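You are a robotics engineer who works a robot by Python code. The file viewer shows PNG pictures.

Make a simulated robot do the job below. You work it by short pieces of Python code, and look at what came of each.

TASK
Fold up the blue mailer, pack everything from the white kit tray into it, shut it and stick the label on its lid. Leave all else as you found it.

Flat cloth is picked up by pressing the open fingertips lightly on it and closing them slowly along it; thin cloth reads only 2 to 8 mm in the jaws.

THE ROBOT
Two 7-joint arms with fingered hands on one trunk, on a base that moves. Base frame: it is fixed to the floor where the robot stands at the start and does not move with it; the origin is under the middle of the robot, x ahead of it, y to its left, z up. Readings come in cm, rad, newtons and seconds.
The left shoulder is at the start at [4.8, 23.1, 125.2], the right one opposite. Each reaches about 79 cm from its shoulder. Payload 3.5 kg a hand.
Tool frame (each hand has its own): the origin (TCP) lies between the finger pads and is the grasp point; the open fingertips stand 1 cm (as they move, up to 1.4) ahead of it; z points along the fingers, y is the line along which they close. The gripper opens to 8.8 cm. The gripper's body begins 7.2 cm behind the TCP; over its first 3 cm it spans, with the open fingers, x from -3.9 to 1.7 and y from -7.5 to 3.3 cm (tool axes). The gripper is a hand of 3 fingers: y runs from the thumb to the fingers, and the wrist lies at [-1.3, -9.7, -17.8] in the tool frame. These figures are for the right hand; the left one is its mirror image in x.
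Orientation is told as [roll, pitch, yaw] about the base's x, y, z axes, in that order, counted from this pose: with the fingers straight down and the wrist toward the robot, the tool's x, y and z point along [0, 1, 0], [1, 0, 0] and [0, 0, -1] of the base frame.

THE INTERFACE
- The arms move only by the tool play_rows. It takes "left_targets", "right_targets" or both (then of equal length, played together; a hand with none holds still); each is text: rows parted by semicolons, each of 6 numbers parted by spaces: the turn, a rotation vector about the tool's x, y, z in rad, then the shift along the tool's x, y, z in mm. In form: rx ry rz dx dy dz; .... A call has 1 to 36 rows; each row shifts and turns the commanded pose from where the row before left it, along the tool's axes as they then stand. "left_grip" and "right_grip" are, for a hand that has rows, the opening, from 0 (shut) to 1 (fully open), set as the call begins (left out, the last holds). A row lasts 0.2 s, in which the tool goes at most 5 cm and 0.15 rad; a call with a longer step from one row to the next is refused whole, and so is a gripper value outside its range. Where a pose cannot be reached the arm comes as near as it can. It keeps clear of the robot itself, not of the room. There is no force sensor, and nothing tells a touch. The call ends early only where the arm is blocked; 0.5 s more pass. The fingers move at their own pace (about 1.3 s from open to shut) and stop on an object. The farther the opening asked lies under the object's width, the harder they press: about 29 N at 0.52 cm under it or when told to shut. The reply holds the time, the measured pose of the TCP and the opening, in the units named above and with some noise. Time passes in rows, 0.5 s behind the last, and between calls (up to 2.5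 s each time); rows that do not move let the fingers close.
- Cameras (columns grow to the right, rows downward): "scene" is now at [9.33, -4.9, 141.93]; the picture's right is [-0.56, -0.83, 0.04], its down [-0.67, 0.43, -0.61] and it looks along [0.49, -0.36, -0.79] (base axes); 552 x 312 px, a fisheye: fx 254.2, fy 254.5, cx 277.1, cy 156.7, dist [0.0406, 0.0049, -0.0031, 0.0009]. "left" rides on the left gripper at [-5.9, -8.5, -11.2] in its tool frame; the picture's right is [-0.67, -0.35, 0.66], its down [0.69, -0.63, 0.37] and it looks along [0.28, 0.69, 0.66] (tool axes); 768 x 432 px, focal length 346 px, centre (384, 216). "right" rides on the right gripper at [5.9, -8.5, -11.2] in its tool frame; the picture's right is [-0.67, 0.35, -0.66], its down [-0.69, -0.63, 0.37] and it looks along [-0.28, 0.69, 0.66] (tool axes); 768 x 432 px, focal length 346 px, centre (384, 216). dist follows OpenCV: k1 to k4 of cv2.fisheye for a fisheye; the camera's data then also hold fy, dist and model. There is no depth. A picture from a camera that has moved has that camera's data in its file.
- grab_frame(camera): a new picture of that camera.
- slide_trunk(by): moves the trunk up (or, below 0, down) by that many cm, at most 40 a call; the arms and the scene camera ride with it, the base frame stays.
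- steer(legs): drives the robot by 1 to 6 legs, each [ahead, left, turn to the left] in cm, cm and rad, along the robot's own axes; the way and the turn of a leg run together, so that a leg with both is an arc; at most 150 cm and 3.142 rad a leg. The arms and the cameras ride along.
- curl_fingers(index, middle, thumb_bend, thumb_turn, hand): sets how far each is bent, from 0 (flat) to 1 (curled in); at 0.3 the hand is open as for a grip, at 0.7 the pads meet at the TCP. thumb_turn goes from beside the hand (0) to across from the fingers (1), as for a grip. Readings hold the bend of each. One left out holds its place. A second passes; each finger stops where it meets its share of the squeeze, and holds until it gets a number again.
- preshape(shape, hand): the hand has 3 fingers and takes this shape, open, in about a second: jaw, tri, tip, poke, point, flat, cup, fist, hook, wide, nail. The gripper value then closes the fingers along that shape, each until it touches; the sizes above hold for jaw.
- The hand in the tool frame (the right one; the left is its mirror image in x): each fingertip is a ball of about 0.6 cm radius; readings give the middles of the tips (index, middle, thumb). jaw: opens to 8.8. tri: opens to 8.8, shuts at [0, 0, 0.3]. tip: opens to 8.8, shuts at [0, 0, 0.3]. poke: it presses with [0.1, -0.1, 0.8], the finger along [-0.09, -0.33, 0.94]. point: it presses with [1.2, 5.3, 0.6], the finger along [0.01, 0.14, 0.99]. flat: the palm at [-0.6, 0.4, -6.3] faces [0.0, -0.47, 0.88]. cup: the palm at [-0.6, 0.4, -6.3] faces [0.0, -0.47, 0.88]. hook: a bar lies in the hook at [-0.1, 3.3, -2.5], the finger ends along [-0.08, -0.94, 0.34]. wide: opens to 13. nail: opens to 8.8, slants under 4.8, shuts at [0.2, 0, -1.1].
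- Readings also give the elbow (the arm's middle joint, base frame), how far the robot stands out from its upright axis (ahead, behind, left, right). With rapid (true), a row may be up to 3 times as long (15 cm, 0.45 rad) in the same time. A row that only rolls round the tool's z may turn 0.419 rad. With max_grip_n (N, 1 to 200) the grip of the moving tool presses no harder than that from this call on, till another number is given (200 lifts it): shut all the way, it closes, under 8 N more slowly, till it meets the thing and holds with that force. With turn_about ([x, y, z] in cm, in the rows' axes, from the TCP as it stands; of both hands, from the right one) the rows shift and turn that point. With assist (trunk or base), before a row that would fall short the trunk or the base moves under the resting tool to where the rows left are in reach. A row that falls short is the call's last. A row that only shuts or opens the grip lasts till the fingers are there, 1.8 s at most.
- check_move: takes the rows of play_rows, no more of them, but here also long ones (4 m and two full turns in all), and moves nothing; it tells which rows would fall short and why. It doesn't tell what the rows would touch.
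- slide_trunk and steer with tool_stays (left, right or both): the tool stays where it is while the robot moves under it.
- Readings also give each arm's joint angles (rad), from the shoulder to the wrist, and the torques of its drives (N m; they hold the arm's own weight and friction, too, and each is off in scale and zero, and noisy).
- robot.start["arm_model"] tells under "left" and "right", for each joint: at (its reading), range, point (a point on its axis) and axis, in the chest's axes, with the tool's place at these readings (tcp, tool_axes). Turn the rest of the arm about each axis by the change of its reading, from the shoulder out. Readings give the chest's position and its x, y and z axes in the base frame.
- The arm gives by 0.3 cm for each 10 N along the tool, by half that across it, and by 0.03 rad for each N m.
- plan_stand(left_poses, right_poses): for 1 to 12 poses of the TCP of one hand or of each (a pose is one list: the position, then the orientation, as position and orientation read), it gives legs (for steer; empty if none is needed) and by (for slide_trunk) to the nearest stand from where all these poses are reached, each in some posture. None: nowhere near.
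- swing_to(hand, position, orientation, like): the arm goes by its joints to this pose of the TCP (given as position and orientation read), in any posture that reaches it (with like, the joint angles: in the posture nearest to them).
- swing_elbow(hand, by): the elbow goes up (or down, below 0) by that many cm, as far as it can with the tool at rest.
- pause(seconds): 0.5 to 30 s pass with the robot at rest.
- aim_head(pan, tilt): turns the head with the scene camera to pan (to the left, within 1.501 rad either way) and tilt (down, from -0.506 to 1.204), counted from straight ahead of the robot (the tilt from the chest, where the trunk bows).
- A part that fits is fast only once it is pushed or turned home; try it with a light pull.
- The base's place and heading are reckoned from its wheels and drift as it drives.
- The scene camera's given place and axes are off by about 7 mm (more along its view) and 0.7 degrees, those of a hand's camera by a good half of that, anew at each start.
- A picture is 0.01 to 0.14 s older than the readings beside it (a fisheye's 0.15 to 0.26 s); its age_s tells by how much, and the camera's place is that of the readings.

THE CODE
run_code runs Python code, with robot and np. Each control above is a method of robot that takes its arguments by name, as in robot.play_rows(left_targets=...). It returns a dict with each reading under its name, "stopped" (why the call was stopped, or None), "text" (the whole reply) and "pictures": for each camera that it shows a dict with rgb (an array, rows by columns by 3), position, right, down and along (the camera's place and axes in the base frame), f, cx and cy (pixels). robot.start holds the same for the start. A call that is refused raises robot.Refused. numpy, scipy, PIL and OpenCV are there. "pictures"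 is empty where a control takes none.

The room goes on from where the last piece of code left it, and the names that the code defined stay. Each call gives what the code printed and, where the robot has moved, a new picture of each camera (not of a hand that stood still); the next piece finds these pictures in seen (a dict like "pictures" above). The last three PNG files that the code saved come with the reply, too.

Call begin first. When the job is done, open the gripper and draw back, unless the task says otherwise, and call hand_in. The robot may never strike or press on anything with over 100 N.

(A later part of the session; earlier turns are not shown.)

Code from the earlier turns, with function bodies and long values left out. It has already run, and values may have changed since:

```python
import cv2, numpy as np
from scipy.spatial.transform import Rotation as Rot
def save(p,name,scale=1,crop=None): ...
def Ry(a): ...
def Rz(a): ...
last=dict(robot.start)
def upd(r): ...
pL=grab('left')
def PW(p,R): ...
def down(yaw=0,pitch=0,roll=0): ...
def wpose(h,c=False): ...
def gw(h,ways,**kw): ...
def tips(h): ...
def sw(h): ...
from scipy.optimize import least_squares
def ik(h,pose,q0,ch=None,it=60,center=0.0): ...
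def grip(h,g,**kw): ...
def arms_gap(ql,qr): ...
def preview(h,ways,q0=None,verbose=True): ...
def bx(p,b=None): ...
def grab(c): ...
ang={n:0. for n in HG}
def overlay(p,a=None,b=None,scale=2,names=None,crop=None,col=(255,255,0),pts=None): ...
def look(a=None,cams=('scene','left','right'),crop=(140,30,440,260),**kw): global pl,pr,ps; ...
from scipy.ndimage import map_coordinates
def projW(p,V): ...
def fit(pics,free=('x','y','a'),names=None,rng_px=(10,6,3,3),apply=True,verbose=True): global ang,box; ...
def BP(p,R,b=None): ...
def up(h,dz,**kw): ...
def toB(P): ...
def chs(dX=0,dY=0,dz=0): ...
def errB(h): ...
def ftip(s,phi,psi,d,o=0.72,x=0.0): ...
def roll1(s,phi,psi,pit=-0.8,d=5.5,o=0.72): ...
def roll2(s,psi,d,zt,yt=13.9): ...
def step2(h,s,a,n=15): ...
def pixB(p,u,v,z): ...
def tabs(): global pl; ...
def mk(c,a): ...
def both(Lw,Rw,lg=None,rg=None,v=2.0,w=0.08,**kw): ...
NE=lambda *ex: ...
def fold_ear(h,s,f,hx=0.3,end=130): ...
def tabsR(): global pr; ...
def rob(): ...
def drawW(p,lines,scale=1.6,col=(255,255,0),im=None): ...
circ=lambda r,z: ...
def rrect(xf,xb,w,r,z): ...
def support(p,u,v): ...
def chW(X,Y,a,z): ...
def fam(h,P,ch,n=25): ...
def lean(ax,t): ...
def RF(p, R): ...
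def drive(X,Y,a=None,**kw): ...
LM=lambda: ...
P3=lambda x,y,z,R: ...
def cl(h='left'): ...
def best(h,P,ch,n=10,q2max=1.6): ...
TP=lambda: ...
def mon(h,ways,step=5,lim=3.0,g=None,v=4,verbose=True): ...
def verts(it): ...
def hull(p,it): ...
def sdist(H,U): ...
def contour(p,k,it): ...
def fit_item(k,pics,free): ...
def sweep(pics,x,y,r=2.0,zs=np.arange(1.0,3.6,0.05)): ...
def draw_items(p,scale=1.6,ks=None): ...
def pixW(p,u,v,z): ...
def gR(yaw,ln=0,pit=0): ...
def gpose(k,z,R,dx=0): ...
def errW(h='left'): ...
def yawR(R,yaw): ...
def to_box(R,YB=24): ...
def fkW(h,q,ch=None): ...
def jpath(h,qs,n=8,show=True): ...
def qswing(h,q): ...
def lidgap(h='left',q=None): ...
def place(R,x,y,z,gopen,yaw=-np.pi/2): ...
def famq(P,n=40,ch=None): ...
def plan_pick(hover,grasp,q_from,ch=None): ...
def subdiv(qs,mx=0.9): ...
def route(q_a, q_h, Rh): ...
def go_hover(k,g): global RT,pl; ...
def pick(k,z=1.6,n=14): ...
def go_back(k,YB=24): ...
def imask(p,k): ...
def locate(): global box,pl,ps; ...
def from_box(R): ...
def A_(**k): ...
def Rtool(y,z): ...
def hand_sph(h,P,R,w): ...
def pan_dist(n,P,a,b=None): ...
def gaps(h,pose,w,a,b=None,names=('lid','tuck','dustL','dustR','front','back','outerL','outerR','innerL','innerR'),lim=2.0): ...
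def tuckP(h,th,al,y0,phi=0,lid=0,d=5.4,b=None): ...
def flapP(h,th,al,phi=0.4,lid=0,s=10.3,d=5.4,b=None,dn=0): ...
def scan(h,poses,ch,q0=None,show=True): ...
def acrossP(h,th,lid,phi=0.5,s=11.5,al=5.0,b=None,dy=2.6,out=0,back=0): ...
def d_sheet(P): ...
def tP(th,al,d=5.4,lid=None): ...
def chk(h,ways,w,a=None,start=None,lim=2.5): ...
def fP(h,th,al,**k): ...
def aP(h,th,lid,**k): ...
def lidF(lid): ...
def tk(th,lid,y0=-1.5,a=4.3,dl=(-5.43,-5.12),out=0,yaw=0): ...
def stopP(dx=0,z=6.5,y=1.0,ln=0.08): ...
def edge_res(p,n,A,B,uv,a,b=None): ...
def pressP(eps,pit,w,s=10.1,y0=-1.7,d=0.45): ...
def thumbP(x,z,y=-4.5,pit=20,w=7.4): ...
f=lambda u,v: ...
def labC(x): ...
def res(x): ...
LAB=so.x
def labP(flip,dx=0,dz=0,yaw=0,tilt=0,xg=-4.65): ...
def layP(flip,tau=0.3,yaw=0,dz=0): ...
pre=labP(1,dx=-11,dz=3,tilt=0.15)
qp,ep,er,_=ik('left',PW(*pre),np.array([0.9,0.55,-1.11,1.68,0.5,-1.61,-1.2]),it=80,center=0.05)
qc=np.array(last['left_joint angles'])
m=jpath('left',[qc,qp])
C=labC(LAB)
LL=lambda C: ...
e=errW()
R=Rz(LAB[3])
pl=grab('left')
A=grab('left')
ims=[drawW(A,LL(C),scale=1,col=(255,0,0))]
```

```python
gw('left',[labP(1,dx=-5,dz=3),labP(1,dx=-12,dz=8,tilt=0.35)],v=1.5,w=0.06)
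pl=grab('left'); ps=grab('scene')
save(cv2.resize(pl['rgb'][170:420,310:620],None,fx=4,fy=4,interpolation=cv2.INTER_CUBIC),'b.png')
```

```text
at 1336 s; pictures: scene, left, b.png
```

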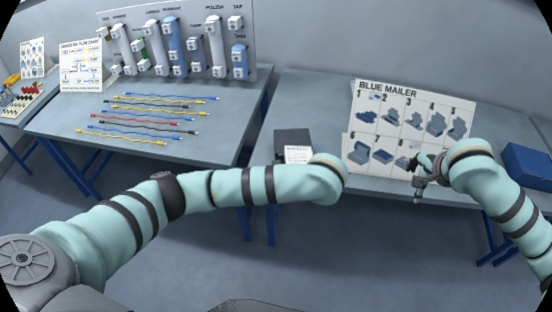

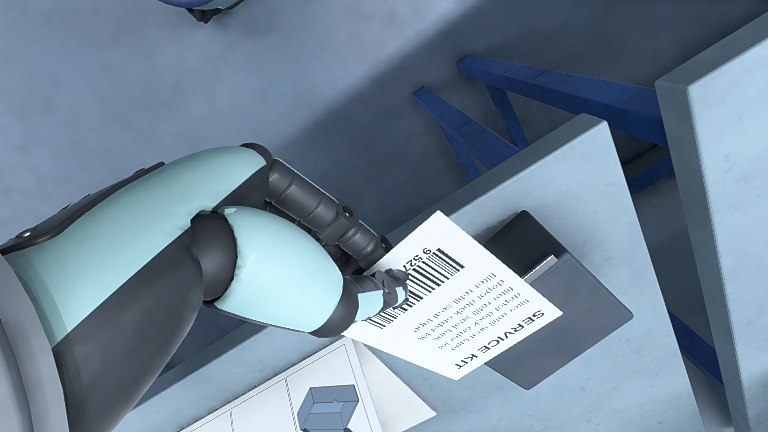

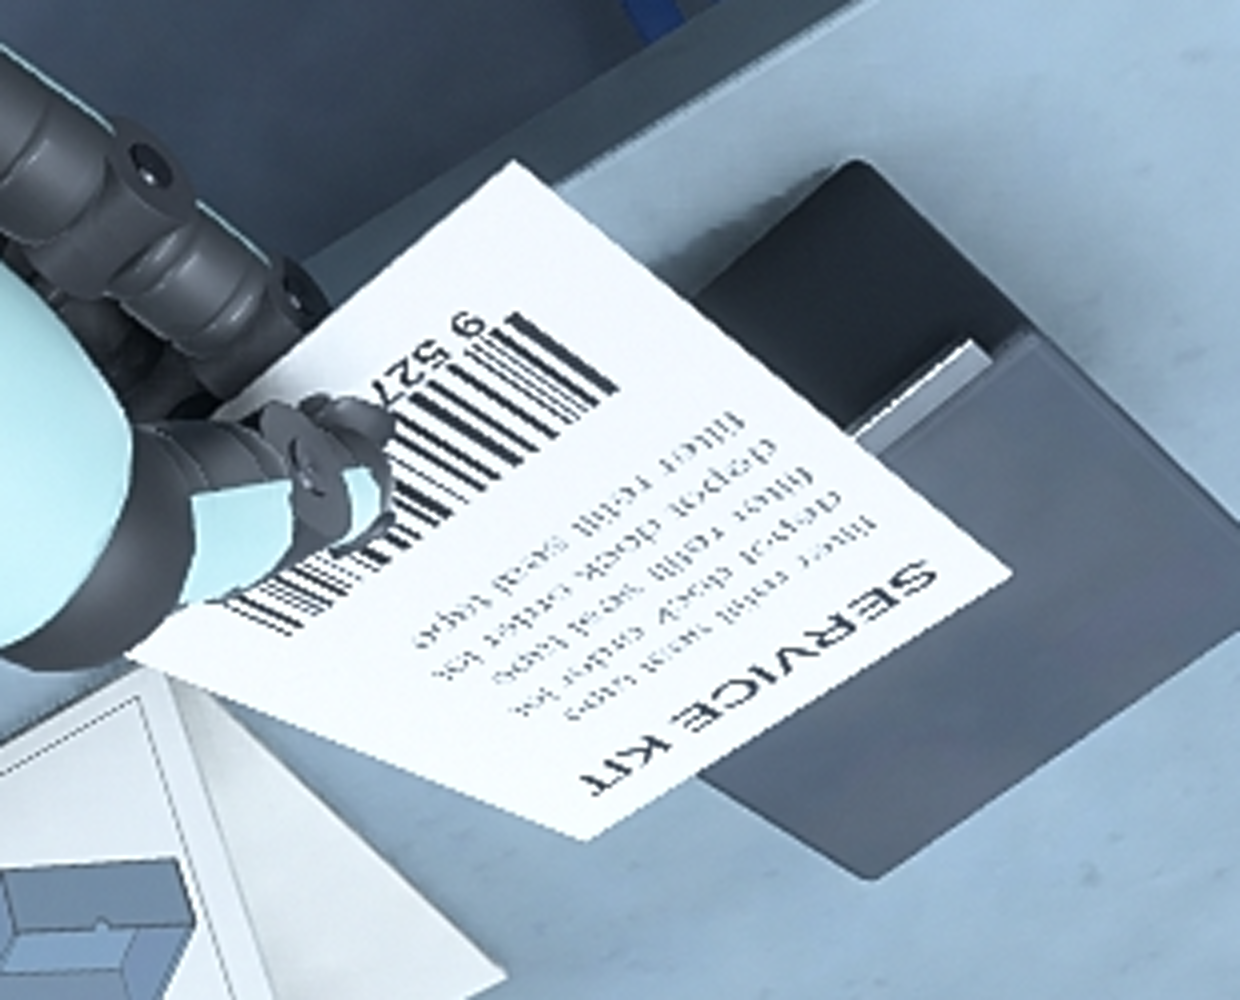

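```python
LL_,LW_=11.38,7.64
CORN=np.array([[-LL_/2,LW_/2,0],[LL_/2,LW_/2,0],[LL_/2,-LW_/2,0],[-LL_/2,-LW_/2,0]])  # NL FL FR NR
def label_in_tool(p,uv,x0=None):
    P,R=wpose('left'); R0=Rtool([0,0,-1],[1,0,0]).T
    def pose(x): return np.array(x[:3]),R0@Rot.from_rotvec(x[3:]).as_matrix()
    def res(x):
        t,Q=pose(x); V=P+(t+CORN@Q.T)@R.T; pin=(np.array([0,0,0.3])-t)@Q[:,2]
        return np.r_[(projW(p,V)-uv).ravel(),pin*3]
    so=least_squares(res,[0,-1,4.5,0,-0.2,0] if x0 is None else x0); t,Q=pose(so.x); print(so.x.round(3),so.fun.round(1),'pinch in label',((np.array([0,0,0.3])-t)@Q).round(2)); return t,Q
g4=lambda u,v:((u+.5)/4-.5+310,(v+.5)/4-.5+170)
LT=label_in_tool(pl,np.array([g4(514,159),g4(1015,573),g4(583,842),g4(123,655)])); PLAB=pl
print(toB(wpose('left')[0]), wpose('left')[0], (wpose('left')[0]+wpose('left')[1]@(LT[0]+CORN@LT[1].T).T.T.T[:,0]).round(1))
drive(-60,46,-0.06)
pr=grab('right'); pl=grab('left'); SR,SLp=pr,pl
save(cv2.resize(pr['rgb'],None,fx=1.6,fy=1.6,interpolation=cv2.INTER_CUBIC),'c.png'); save(cv2.resize(pl['rgb'],None,fx=1.6,fy=1.6,interpolation=cv2.INTER_CUBIC),'b.png')
```

```text
[ 0.451 -0.385  6.189 -0.059 -0.19  -0.027] [ 5.6  6.3 -6.1 -4.6 10.5  3.6 -9.  -5.8  2.3] pinch in label [-5.86  0.28  0.76]
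[-34.187  98.144  15.59 ] [-7.486 86.917 15.59 ] [-7.9 90.4 14.5]
drive None [-60.     45.521  -0.056] dt 3.2
at 1340 s; pictures: scene, right, left, c.png, b.png
```

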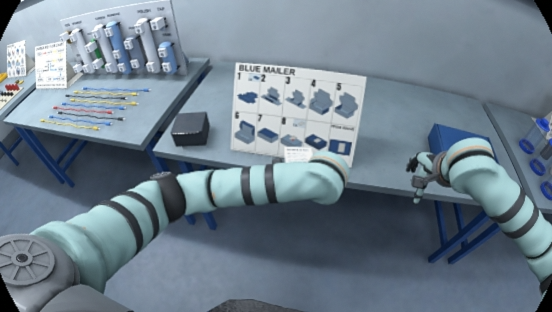

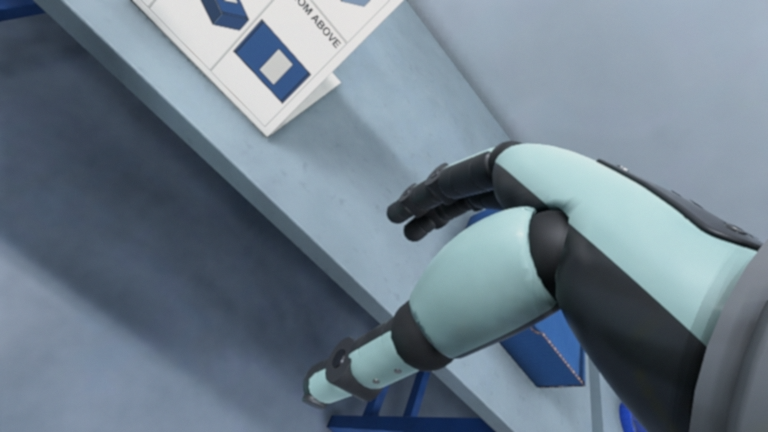

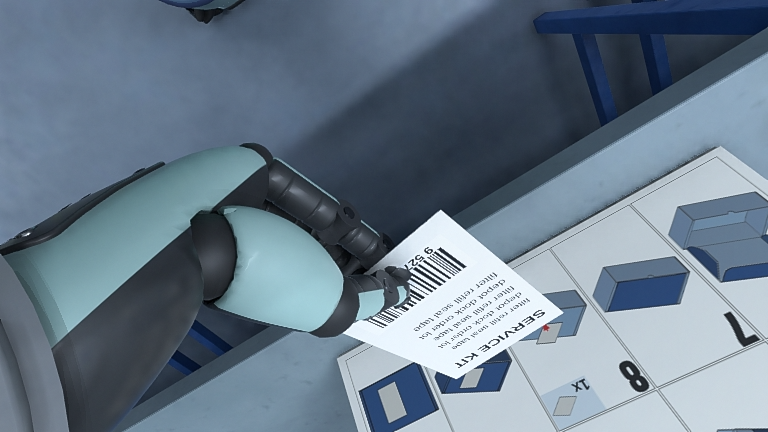

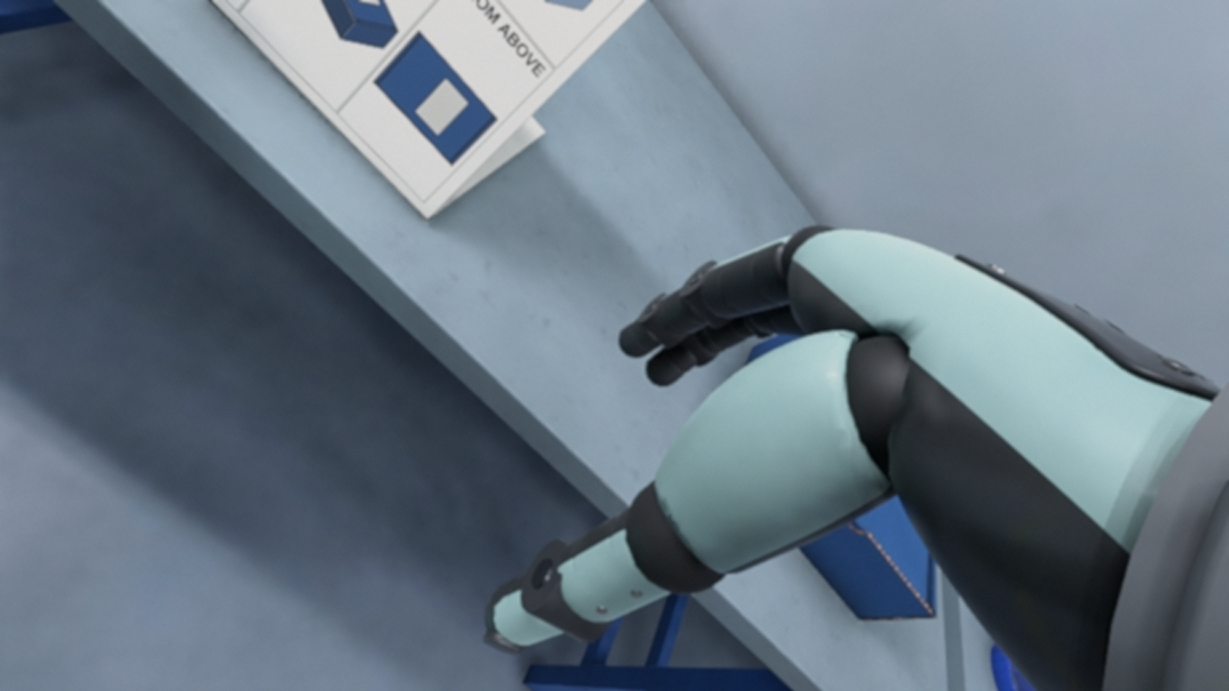

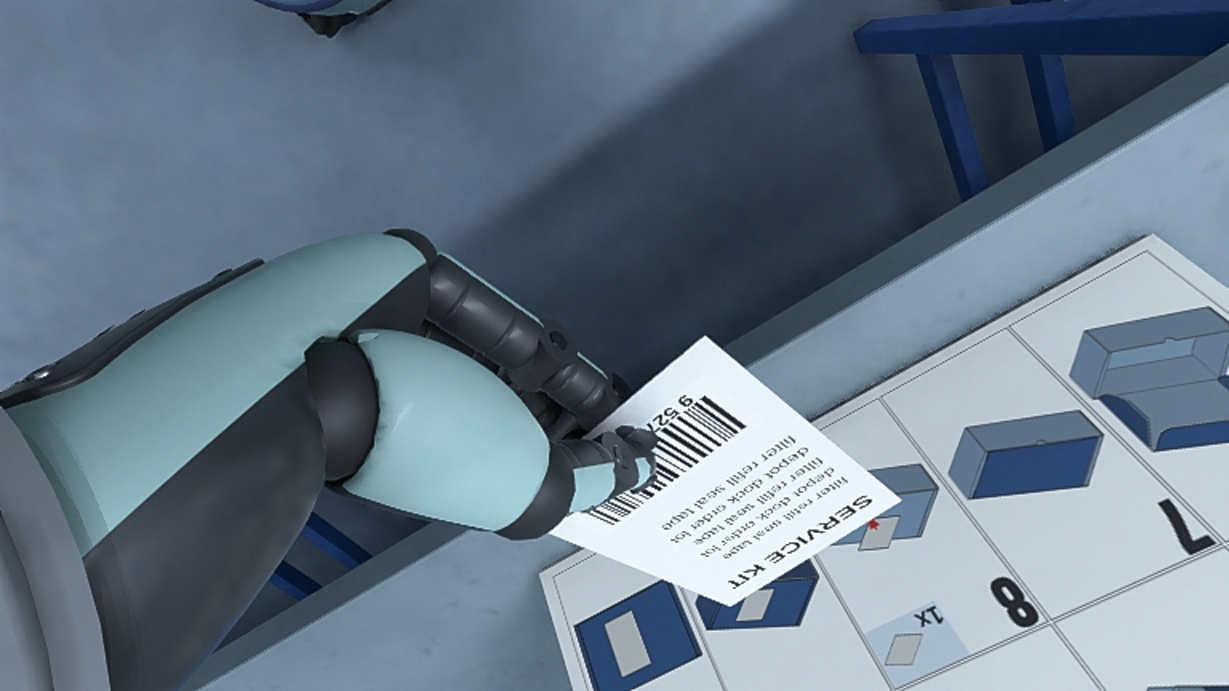

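```python
def label_in_tool(p,PR,uv,near_px,right_px):
    P,R=PR; R0=Rtool([0,0,-1],[1,0,0]).T
    def pose(x): return np.array(x[:3]),R0@Rot.from_rotvec(x[3:]).as_matrix()
    def ln(a,b,u): t=(b-a)/np.linalg.norm(b-a); return (np.array(u)-a)@[t[1],-t[0]]
    def res(x):
        t,Q=pose(x); q=projW(p,P+(t+CORN@Q.T)@R.T); pin=(np.array([0,0,0.3])-t)@Q[:,2]
        return np.r_[(q[:3]-uv).ravel(),ln(q[0],q[3],near_px),ln(q[2],q[3],right_px),pin*3]
    so=least_squares(res,[0,-1,4.5,0,-0.2,0]); t,Q=pose(so.x); print(so.x.round(3),so.fun.round(1),'pinch in label',((np.array([0,0,0.3])-t)@Q).round(2)); return t,Q
save(cv2.resize(pl['rgb'][170:420,310:620],None,fx=4,fy=4,interpolation=cv2.INTER_CUBIC),'b.png')
LT=label_in_tool(pl,wpose('left'),np.array([g4(514,159),g4(1015,573),g4(583,842)]),g4(250,383),g4(135,661))
ims=[]
for p,src in((pL,[f(971,157),f(1114,20),f(1173,101),f(1029,225)]),(SR,[f(420,32),f(497,120),f(452,165),f(374,81)])):
    s=24; dst=np.float32([[0,0],[26.5,0],[26.5,17.2],[0,17.2]])*s+40
    Hm=cv2.getPerspectiveTransform(np.float32(src),dst); im=cv2.warpPerspective(p['rgb'],Hm,(int(26.5*s+80),int(17.2*s+80)),flags=cv2.INTER_CUBIC); ims.append(im)
    g=im.mean(2); m=(g>150); m[:60]=0;m[-60:]=0;m[:,:60]=0;m[:,-60:]=0; ys,xs=np.nonzero(m)
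    print('centre offset right',((xs.mean()-40)/s-13.25).round(2),'toward front',((ys.mean()-40)/s-8.6).round(2),'size',(np.ptp(xs)/s).round(1),(np.ptp(ys)/s).round(1))
save(np.vstack(ims),'a.png')
```

```text
[ 0.191 -0.837  4.322  0.067 -0.173 -0.022] [ 0.  -0.  -0.2  0.1  0.2 -0.1  0.1  0.  -0.4] pinch in label [-4.11  0.07 -0.14]
centre offset right 2.11 toward front -0.09 size 7.4 11.4
centre offset right 1.75 toward front 0.1 size 7.7 11.8
at 1340 s; pictures: b.png, a.png
```

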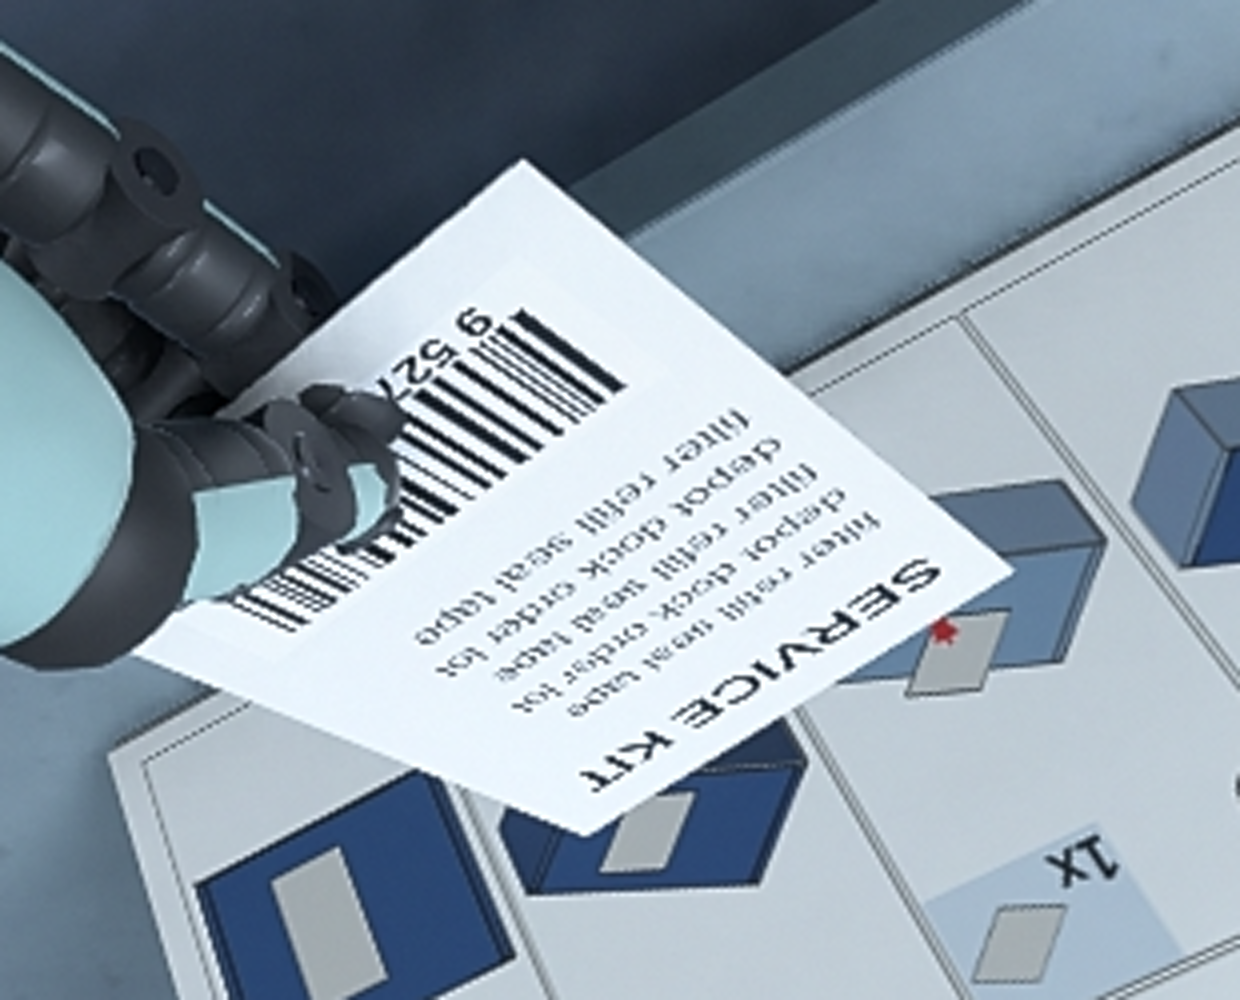

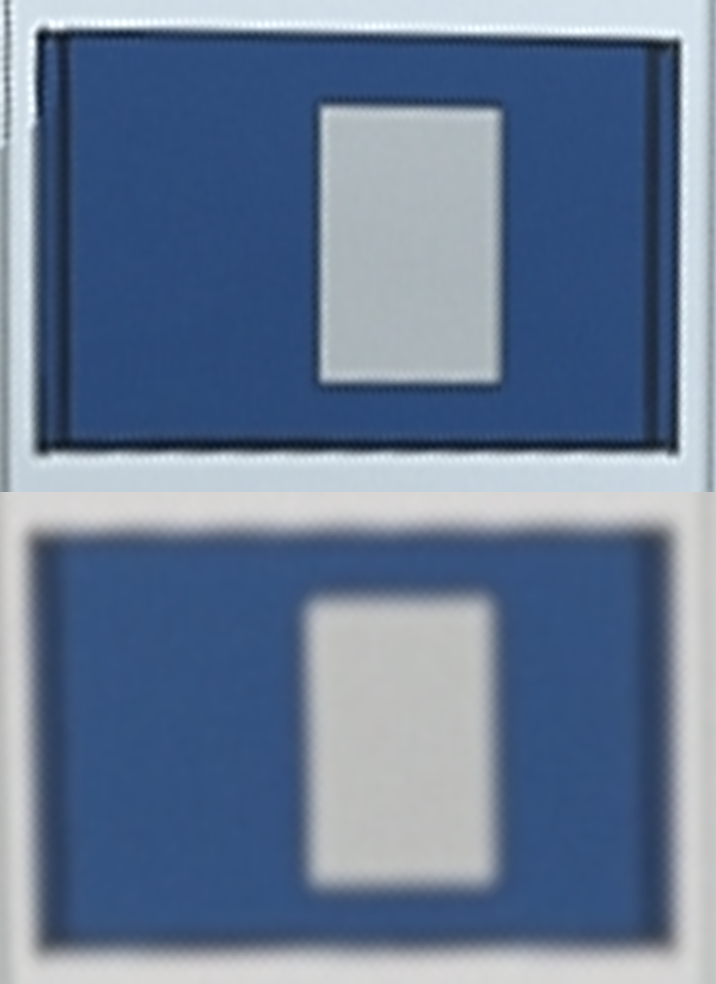

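```python
up('left',4,v=2)
drive(-60,-15,-0.07)
ps=grab('scene'); upd(robot.aim_head(pan=0.0,tilt=0.85))
drive(-48,-15,-0.07)
look(crop=(180,90,380,230),names=['lid','front','outerL','outerR']); cl('left'); cl('right')
```

```text
drive None [-59.857 -15.729  -0.065] dt 4.3
drive None [-47.879 -15.036  -0.067] dt 2.2
  clr {'sheet': 34.5, 'table': 19.5, 'jars': 38.8, 'wall': 74.3} elbow [-18.  10.  29.] q [ 0.93  0.32 -0.97  1.77  1.23 -2.35 -0.78]
  clr {'sheet': 69.3, 'table': 27.1, 'jars': 18.5, 'wall': 70.6} elbow [-31. -62.  34.] q [ 0.7   0.96 -0.64  2.13  1.23 -1.77  1.51]
at 1348 s; pictures: scene, right, left, a.png, b.png, c.png
```

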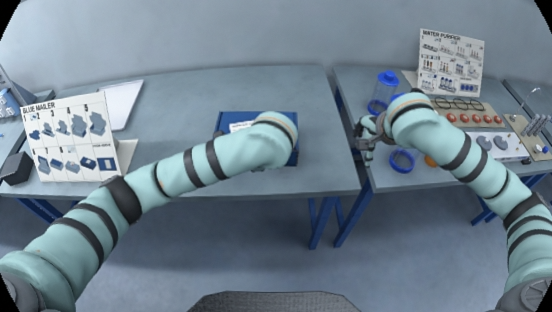

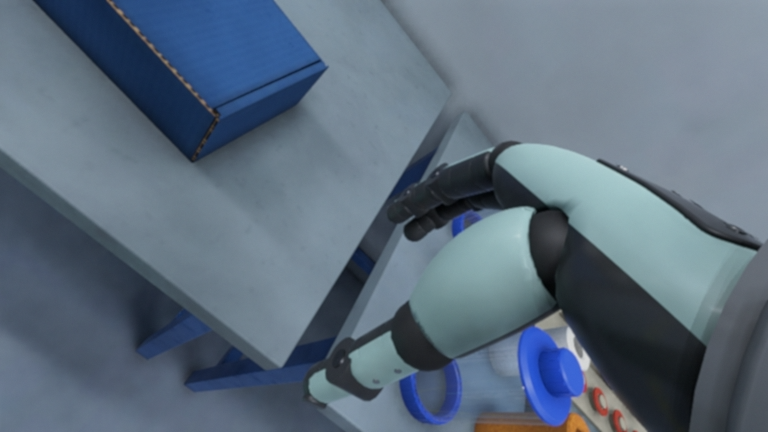

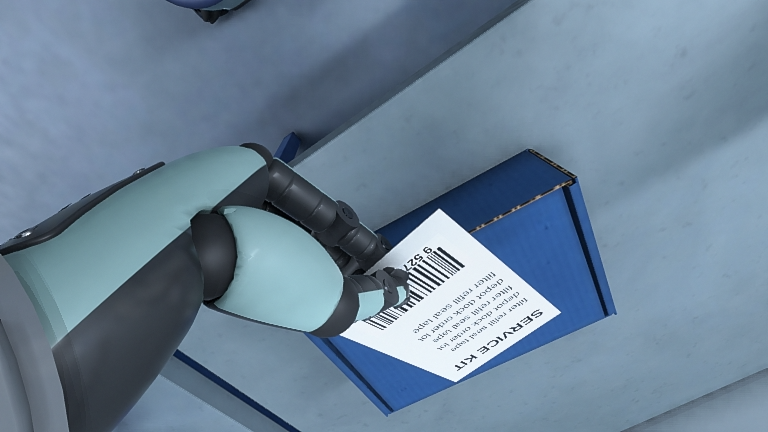

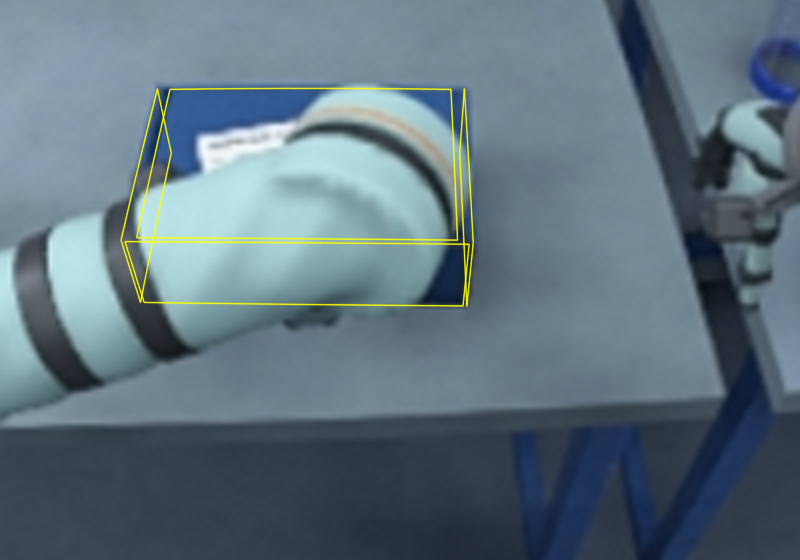

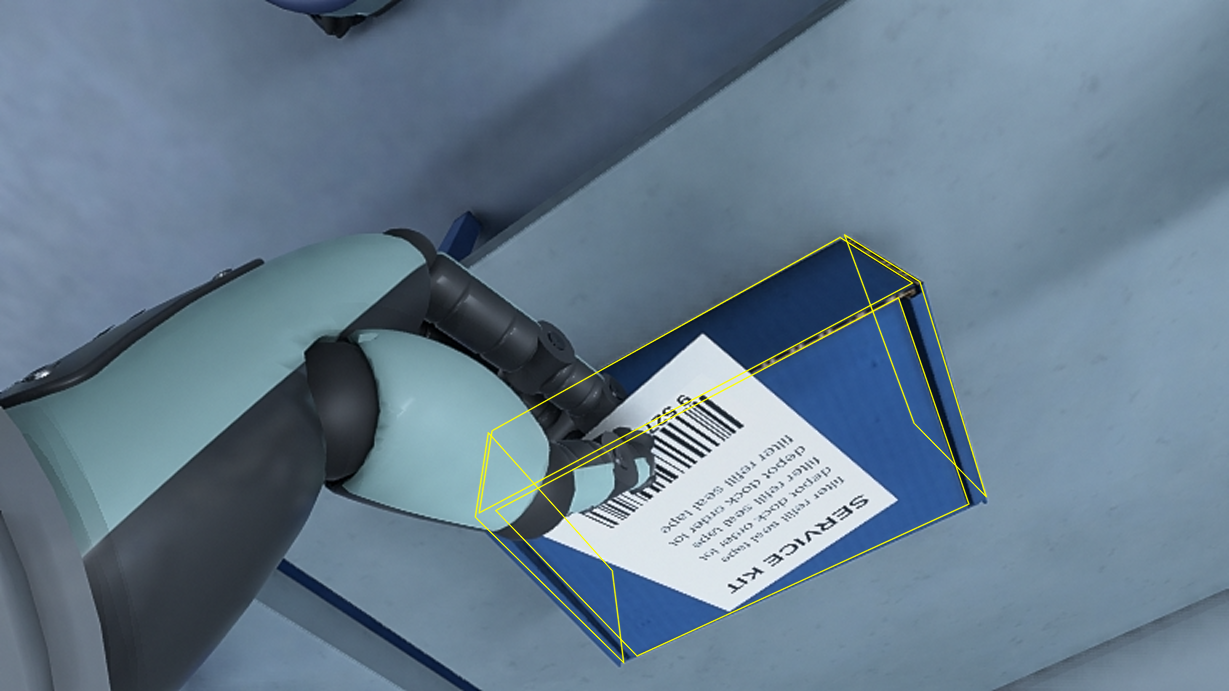

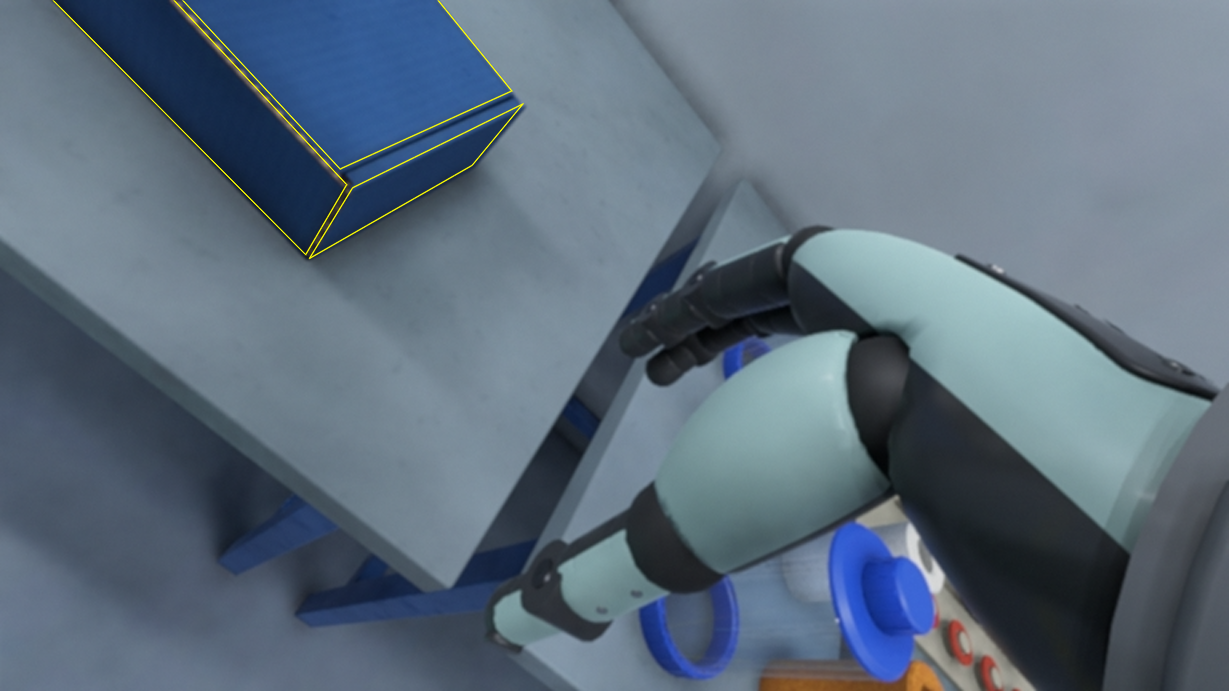

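```python
def fit_label(p,PR,LT,show=True):
    P,R=PR; t0,Q0=LT; g=cv2.GaussianBlur(p['rgb'].astype(np.float32).min(2),(0,0),0.6)
    def pose(x): return t0+x[:3],Q0@Rot.from_rotvec(x[3:]).as_matrix()
    x=np.zeros(6)
    for rr in (7,3,2):
        t,Q=pose(x); C=[]
        for i,(a0,a1) in enumerate(((0.03,0.97),(0.03,0.97),(0.03,0.8),(0.72,0.97))):
            A,B=CORN[i],CORN[(i+1)%4]; S=A+np.linspace(a0,a1,22)[:,None]*(B-A); q=projW(p,P+(t+S@Q.T)@R.T); d=q[-1]-q[0]; d/=np.linalg.norm(d); n=np.array([d[1],-d[0]])
            if (projW(p,P+R@t)[0]-q[0])@n>0: n=-n
            for s,u in zip(S,q):
                k=np.arange(-rr-2,rr+2.01,0.1); v=map_coordinates(g,[u[1]+k*n[1],u[0]+k*n[0]],order=1); gr=v[:-20]-v[20:]; j=gr.argmax()
                if gr[j]>25 and v[j]>150 and 0<j<len(gr)-1: C.append((s,u+n*k[j+10],n))
        S,U,N=[np.array(z) for z in zip(*C)]
        def res(x):
            t,Q=pose(x); return np.r_[((projW(p,P+(t+S@Q.T)@R.T)-U)*N).sum(1),((np.array([0,0,0.3])-t)@Q[:,2])*6]
        so=least_squares(res,x,loss='cauchy',f_scale=0.5); x=so.x
    t,Q=pose(x); print('label in tool',t.round(2),'d rot',np.degrees(x[3:]).round(1),'n',len(C),'med',np.median(abs(so.fun)).round(2),'pinch',((np.array([0,0,0.3])-t)@Q).round(2)); return t,Q
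def labW(LT,PR=None):
    P,R=PR or wpose('left'); return P+(LT[0]+CORN@LT[1].T)@R.T
YL=-2.1; ZL=8.1
def layP(tau,dz=0,LT_=None,dx=0):
    t,Q=LT_ or LT; Rl=Ry(np.radians(tau)); c=np.array([LL_/2+dx,YL,ZL+dz])-Rl@np.array([LL_/2,0,0]); R=Rl@Q.T; return BP(c-R@t,R)
TGT=lambda:bx(CORN+[0,YL,ZL])
drive(-39,-15,-0.075)
pl=grab('left'); LT=fit_label(pl,wpose('left'),LT)
WRv=[BP([-6,-20,18],down(0.5,-0.2)),BP([-4,-17,15],down(0.9,-0.35))]
preview('right',WRv); preview('left',[layP(16,3),layP(16,0)])
ang.update(dustL=88,dustR=88); print(gaps('left',layP(16),0,ang),gaps('left',layP(16),1.4,ang))
mon('right',WRv,step=9,v=3); mon('left',[layP(16,3)],step=9,v=2)
ps,pl,pr=grab('scene'),grab('left'),grab('right')
LT=fit_label(pl,wpose('left'),LT); fit([pl,pr],free=('x','y','a'),rng_px=(6,4,3,3),apply=False)
cyc=lambda V:np.vstack([V,V[:1]])
def showL():
    for p,n in((pl,'b.png'),(pr,'c.png')):
        im=overlay(p,scale=1.6,names=['lid','outerL','outerR']); im=drawW(p,[cyc(labW(LT))],im=im,col=(255,0,0)); save(drawW(p,[cyc(TGT())],im=im,col=(0,255,0)),n)
showL()
```

```text
drive None [-39.371 -15.264  -0.079] dt 2.1
label in tool [ 0.04 -0.92  4.54] d rot [-1.7  0.1 -0.5] n 88 med 0.08 pinch [-4.33 -0.12 -0.18]
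right preview {'sheet': 61.1, 'table': 19.8, 'jars': 9.7, 'wall': 56.5} gap 7.7 ikerr 0.01 margin 0.44 q [ 0.72  0.84 -0.85  1.64  1.39 -0.62 -0.05]
left preview {'sheet': 27.6, 'table': 10.3, 'jars': 35.3, 'wall': 60.7} gap 8.2 ikerr 0.01 margin 0.74 q [ 0.91  0.34 -1.06  1.5   0.99 -1.71 -1.37]
{'lid': (1.2, 6), 'tuck': (1.2, 6), 'front': (1.1, 6)} {'lid': (0.7, 5), 'tuck': (0.8, 5), 'front': (0.7, 6)}
  min sheet 60.7  clr {'sheet': 60.7, 'table': 20.3, 'jars': 10.3, 'wall': 56.9} elbow [-20. -59.  32.] q [ 0.72  0.83 -0.84  1.66  1.36 -0.64 -0.01]
  min sheet 27.6  clr {'sheet': 27.6, 'table': 13.4, 'jars': 36.4, 'wall': 61.1} elbow [-9. 11. 29.] q [ 0.93  0.37 -1.03  1.58  1.07 -1.8  -1.34]
label in tool [ 0.02 -0.81  4.53] d rot [-0.2  0.2 -0.1] n 88 med 0.09 pinch [-4.3  -0.15 -0.09]
fit [ 18.45 -13.91] -0.0955 {} n 281 med 0.39
at 1355 s; pictures: scene, right, left, b.png, c.png
```

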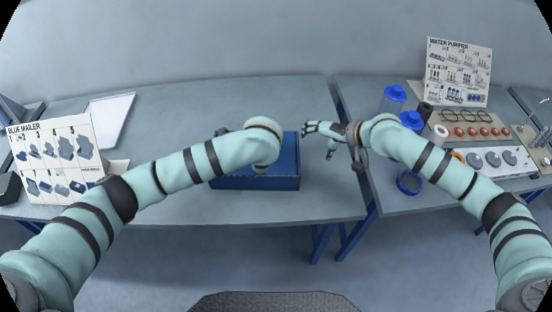

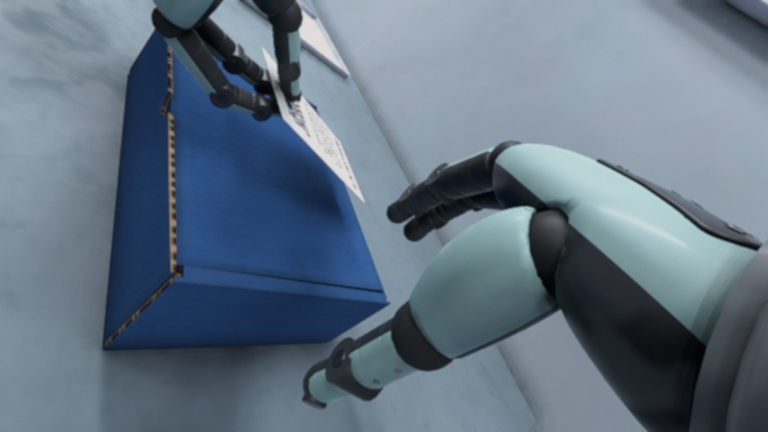

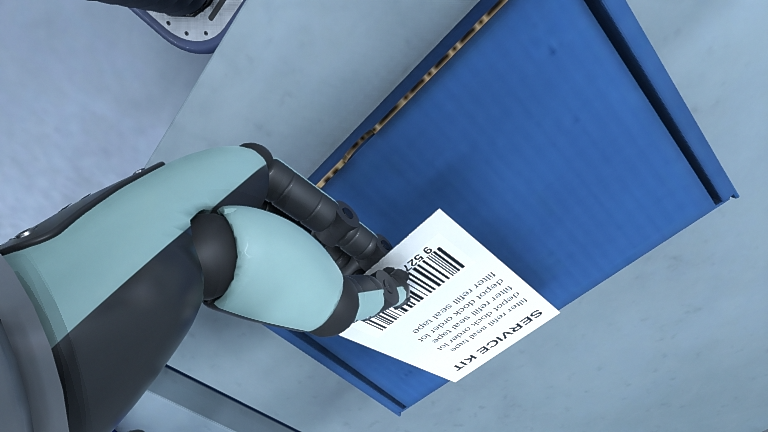

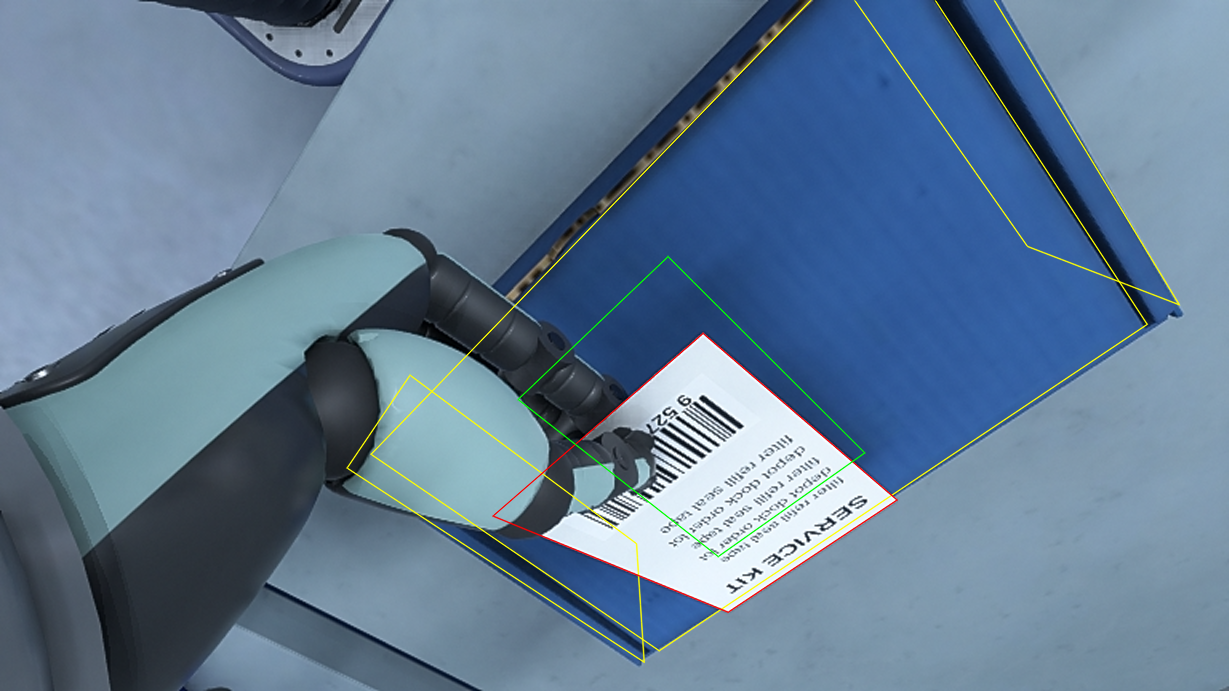

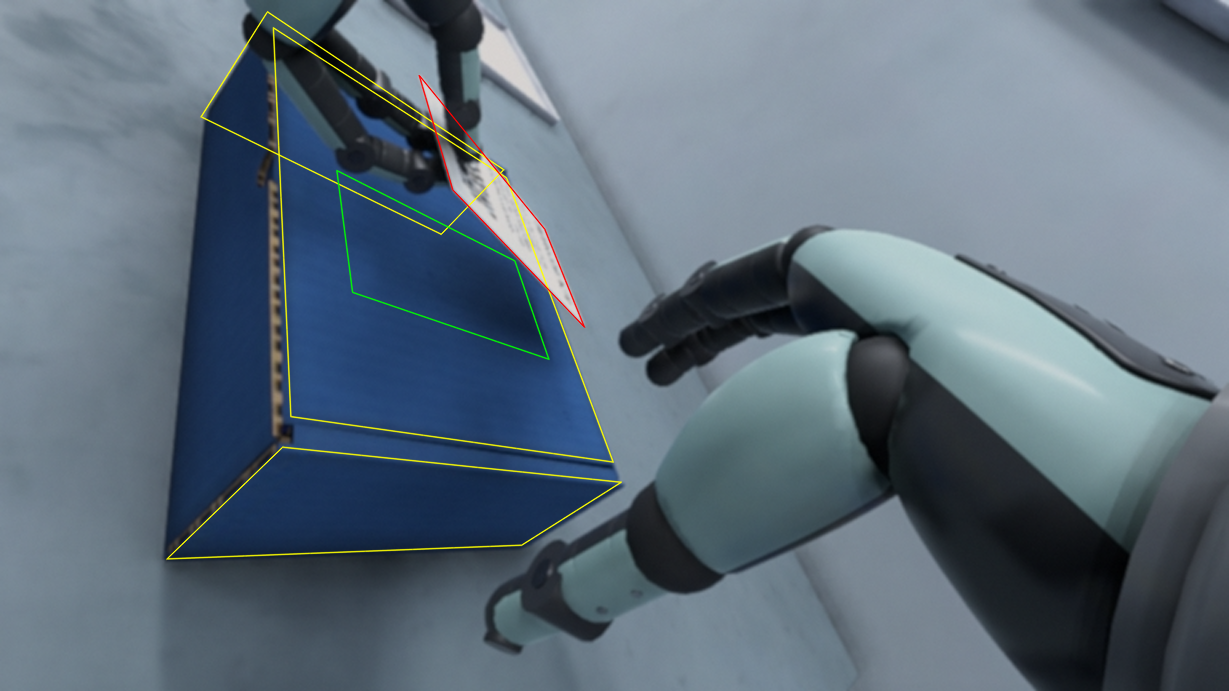

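```python
box=mk(np.array([18.48,-13.88]),-0.093)
gw('left',[layP(15,1.5)],v=0.8); gw('left',[layP(15,0.6)],v=0.4)
def labB(n=3):
    V=[]
    for i in range(n): upd(robot.pause(seconds=0.5)); V.append(toB(labW(LT)))
    return np.mean(V,0)
pl,pr=grab('left'),grab('right'); LT=fit_label(pl,wpose('left'),LT); print(labB().round(2)); showL()
```

```text
label in tool [ 0.09 -0.85  4.35] d rot [-0.  -0.1 -0.2] n 88 med 0.09 pinch [-4.13 -0.09 -0.15]
[[-5.53  1.7  11.82]
 [ 5.47  1.63  8.88]
 [ 5.43 -6.    8.92]
 [-5.56 -5.94 11.85]]
at 1358 s; pictures: scene, left, b.png, c.png
```

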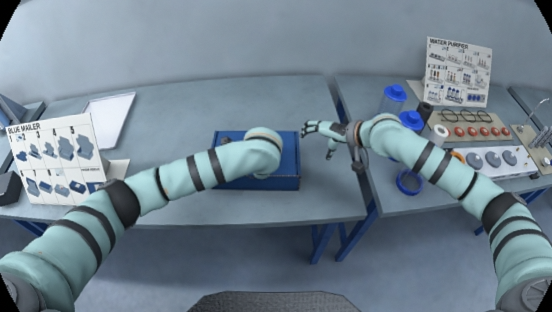

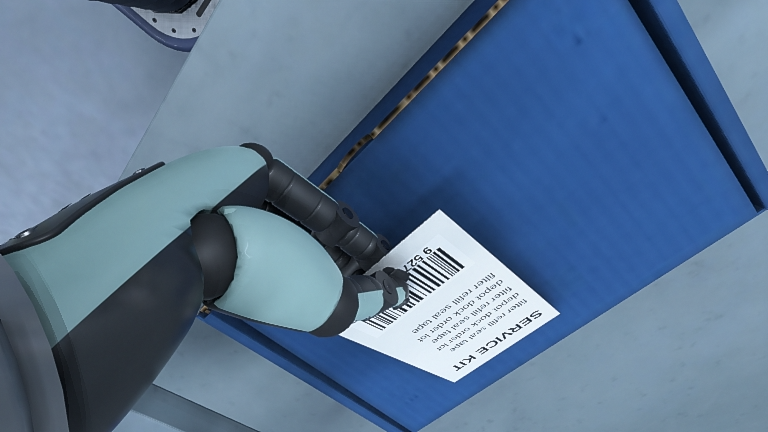

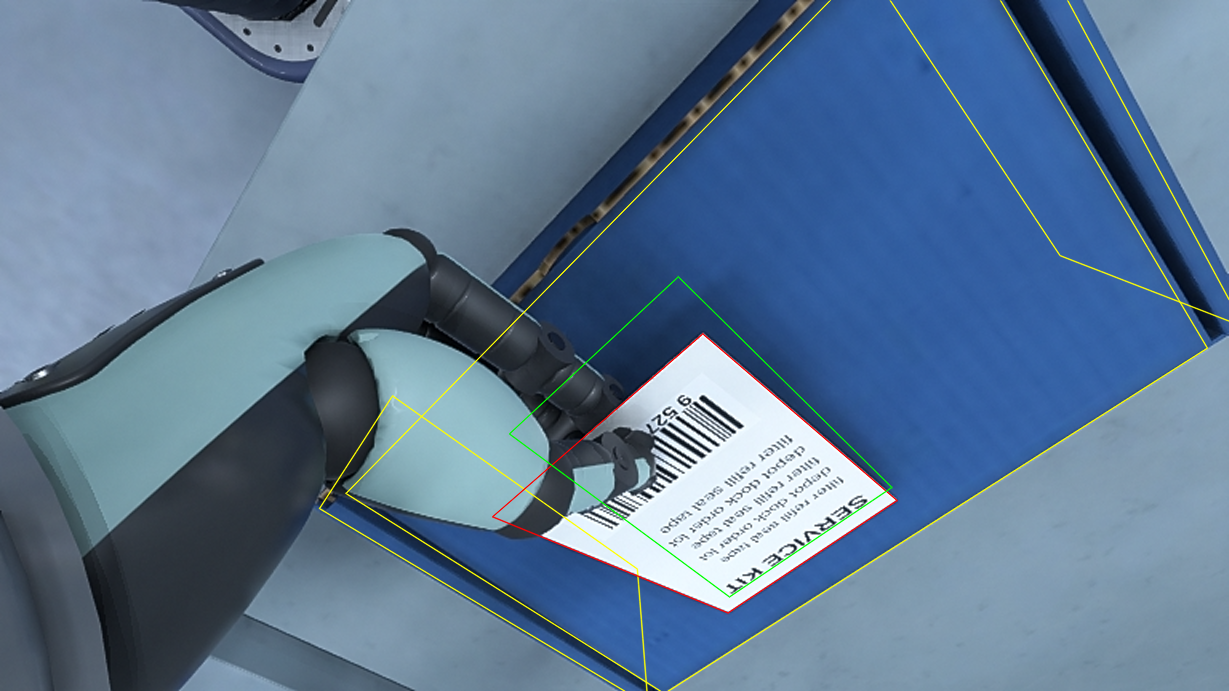

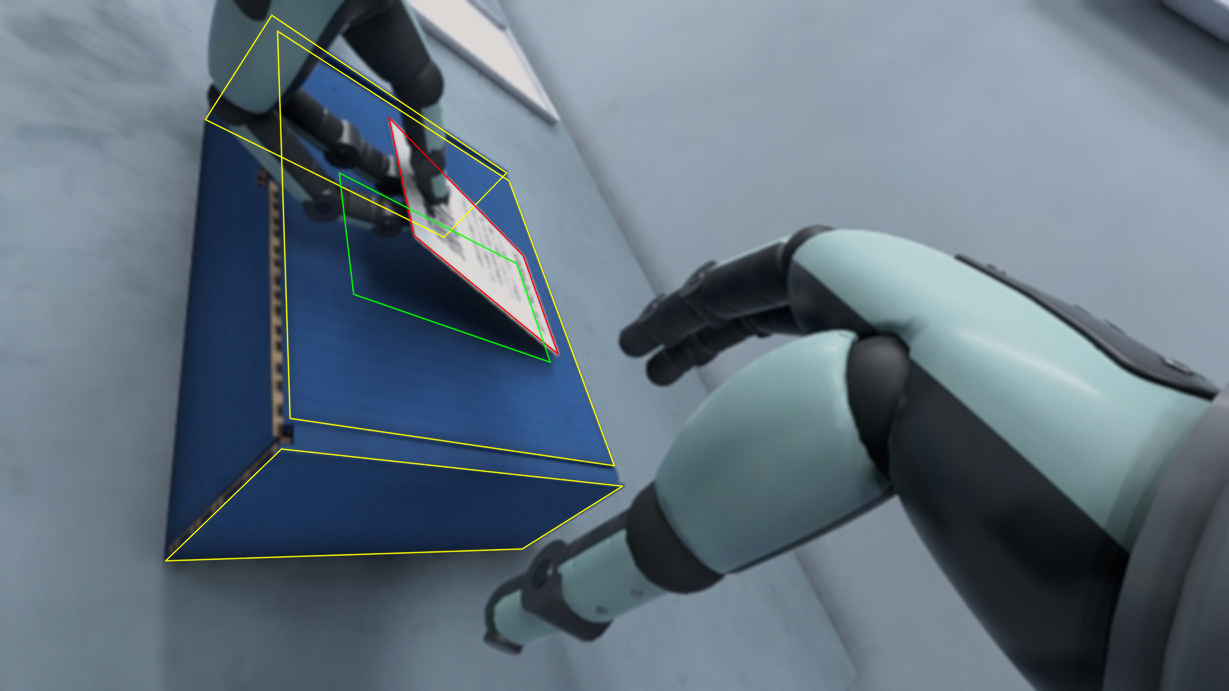

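```python
LT0=(np.array([0.05,-0.85,4.44]),LT[1]); LT=LT0
def relrot():
    p=grab('left'); PR=wpose('left'); 
    import io,contextlib
    with contextlib.redirect_stdout(io.StringIO()): L=fit_label(p,PR,LT0)
    return projW(p,labW(L,PR))[1:3].round(1).tolist(),L
print(relrot()[0])
for dz in (0.3,0.1,-0.1,-0.25):
    gw('left',[layP(14,dz,LT0)],v=0.25); px,L=relrot(); print(dz,px,errB('left').round(2),toB(labW(L))[1:3].round(2).tolist())
    if px[0][1]>314.5: break
pl,pr=grab('left'),grab('right'); LT=fit_label(pl,wpose('left'),LT0); showL()
```

```text
[[560.0, 313.1], [453.7, 382.2]]
0.3 [[559.9, 313.1], [453.7, 382.2]] [-0.08 -0.04  0.02] [[5.62, 1.68, 8.42], [5.6, -5.96, 8.38]]
0.1 [[559.9, 313.1], [453.7, 382.2]] [-0.18  0.07  0.19] [[5.52, 1.6, 8.4], [5.5, -6.04, 8.36]]
-0.1 [[560.4, 313.5], [454.0, 382.7]] [-0.16 -0.05  0.15] [[5.37, 1.51, 8.13], [5.35, -6.13, 8.08]]
-0.25 [[561.1, 315.6], [454.3, 385.1]] [-0.05 -0.07  0.15] [[5.53, 1.64, 8.2], [5.49, -6.0, 8.2]]
label in tool [ 0.02 -0.87  4.26] d rot [ 0.2 -0.9 -0.2] n 88 med 0.09 pinch [-4.05 -0.18 -0.11]
at 1361 s; pictures: scene, left, b.png, c.png
```

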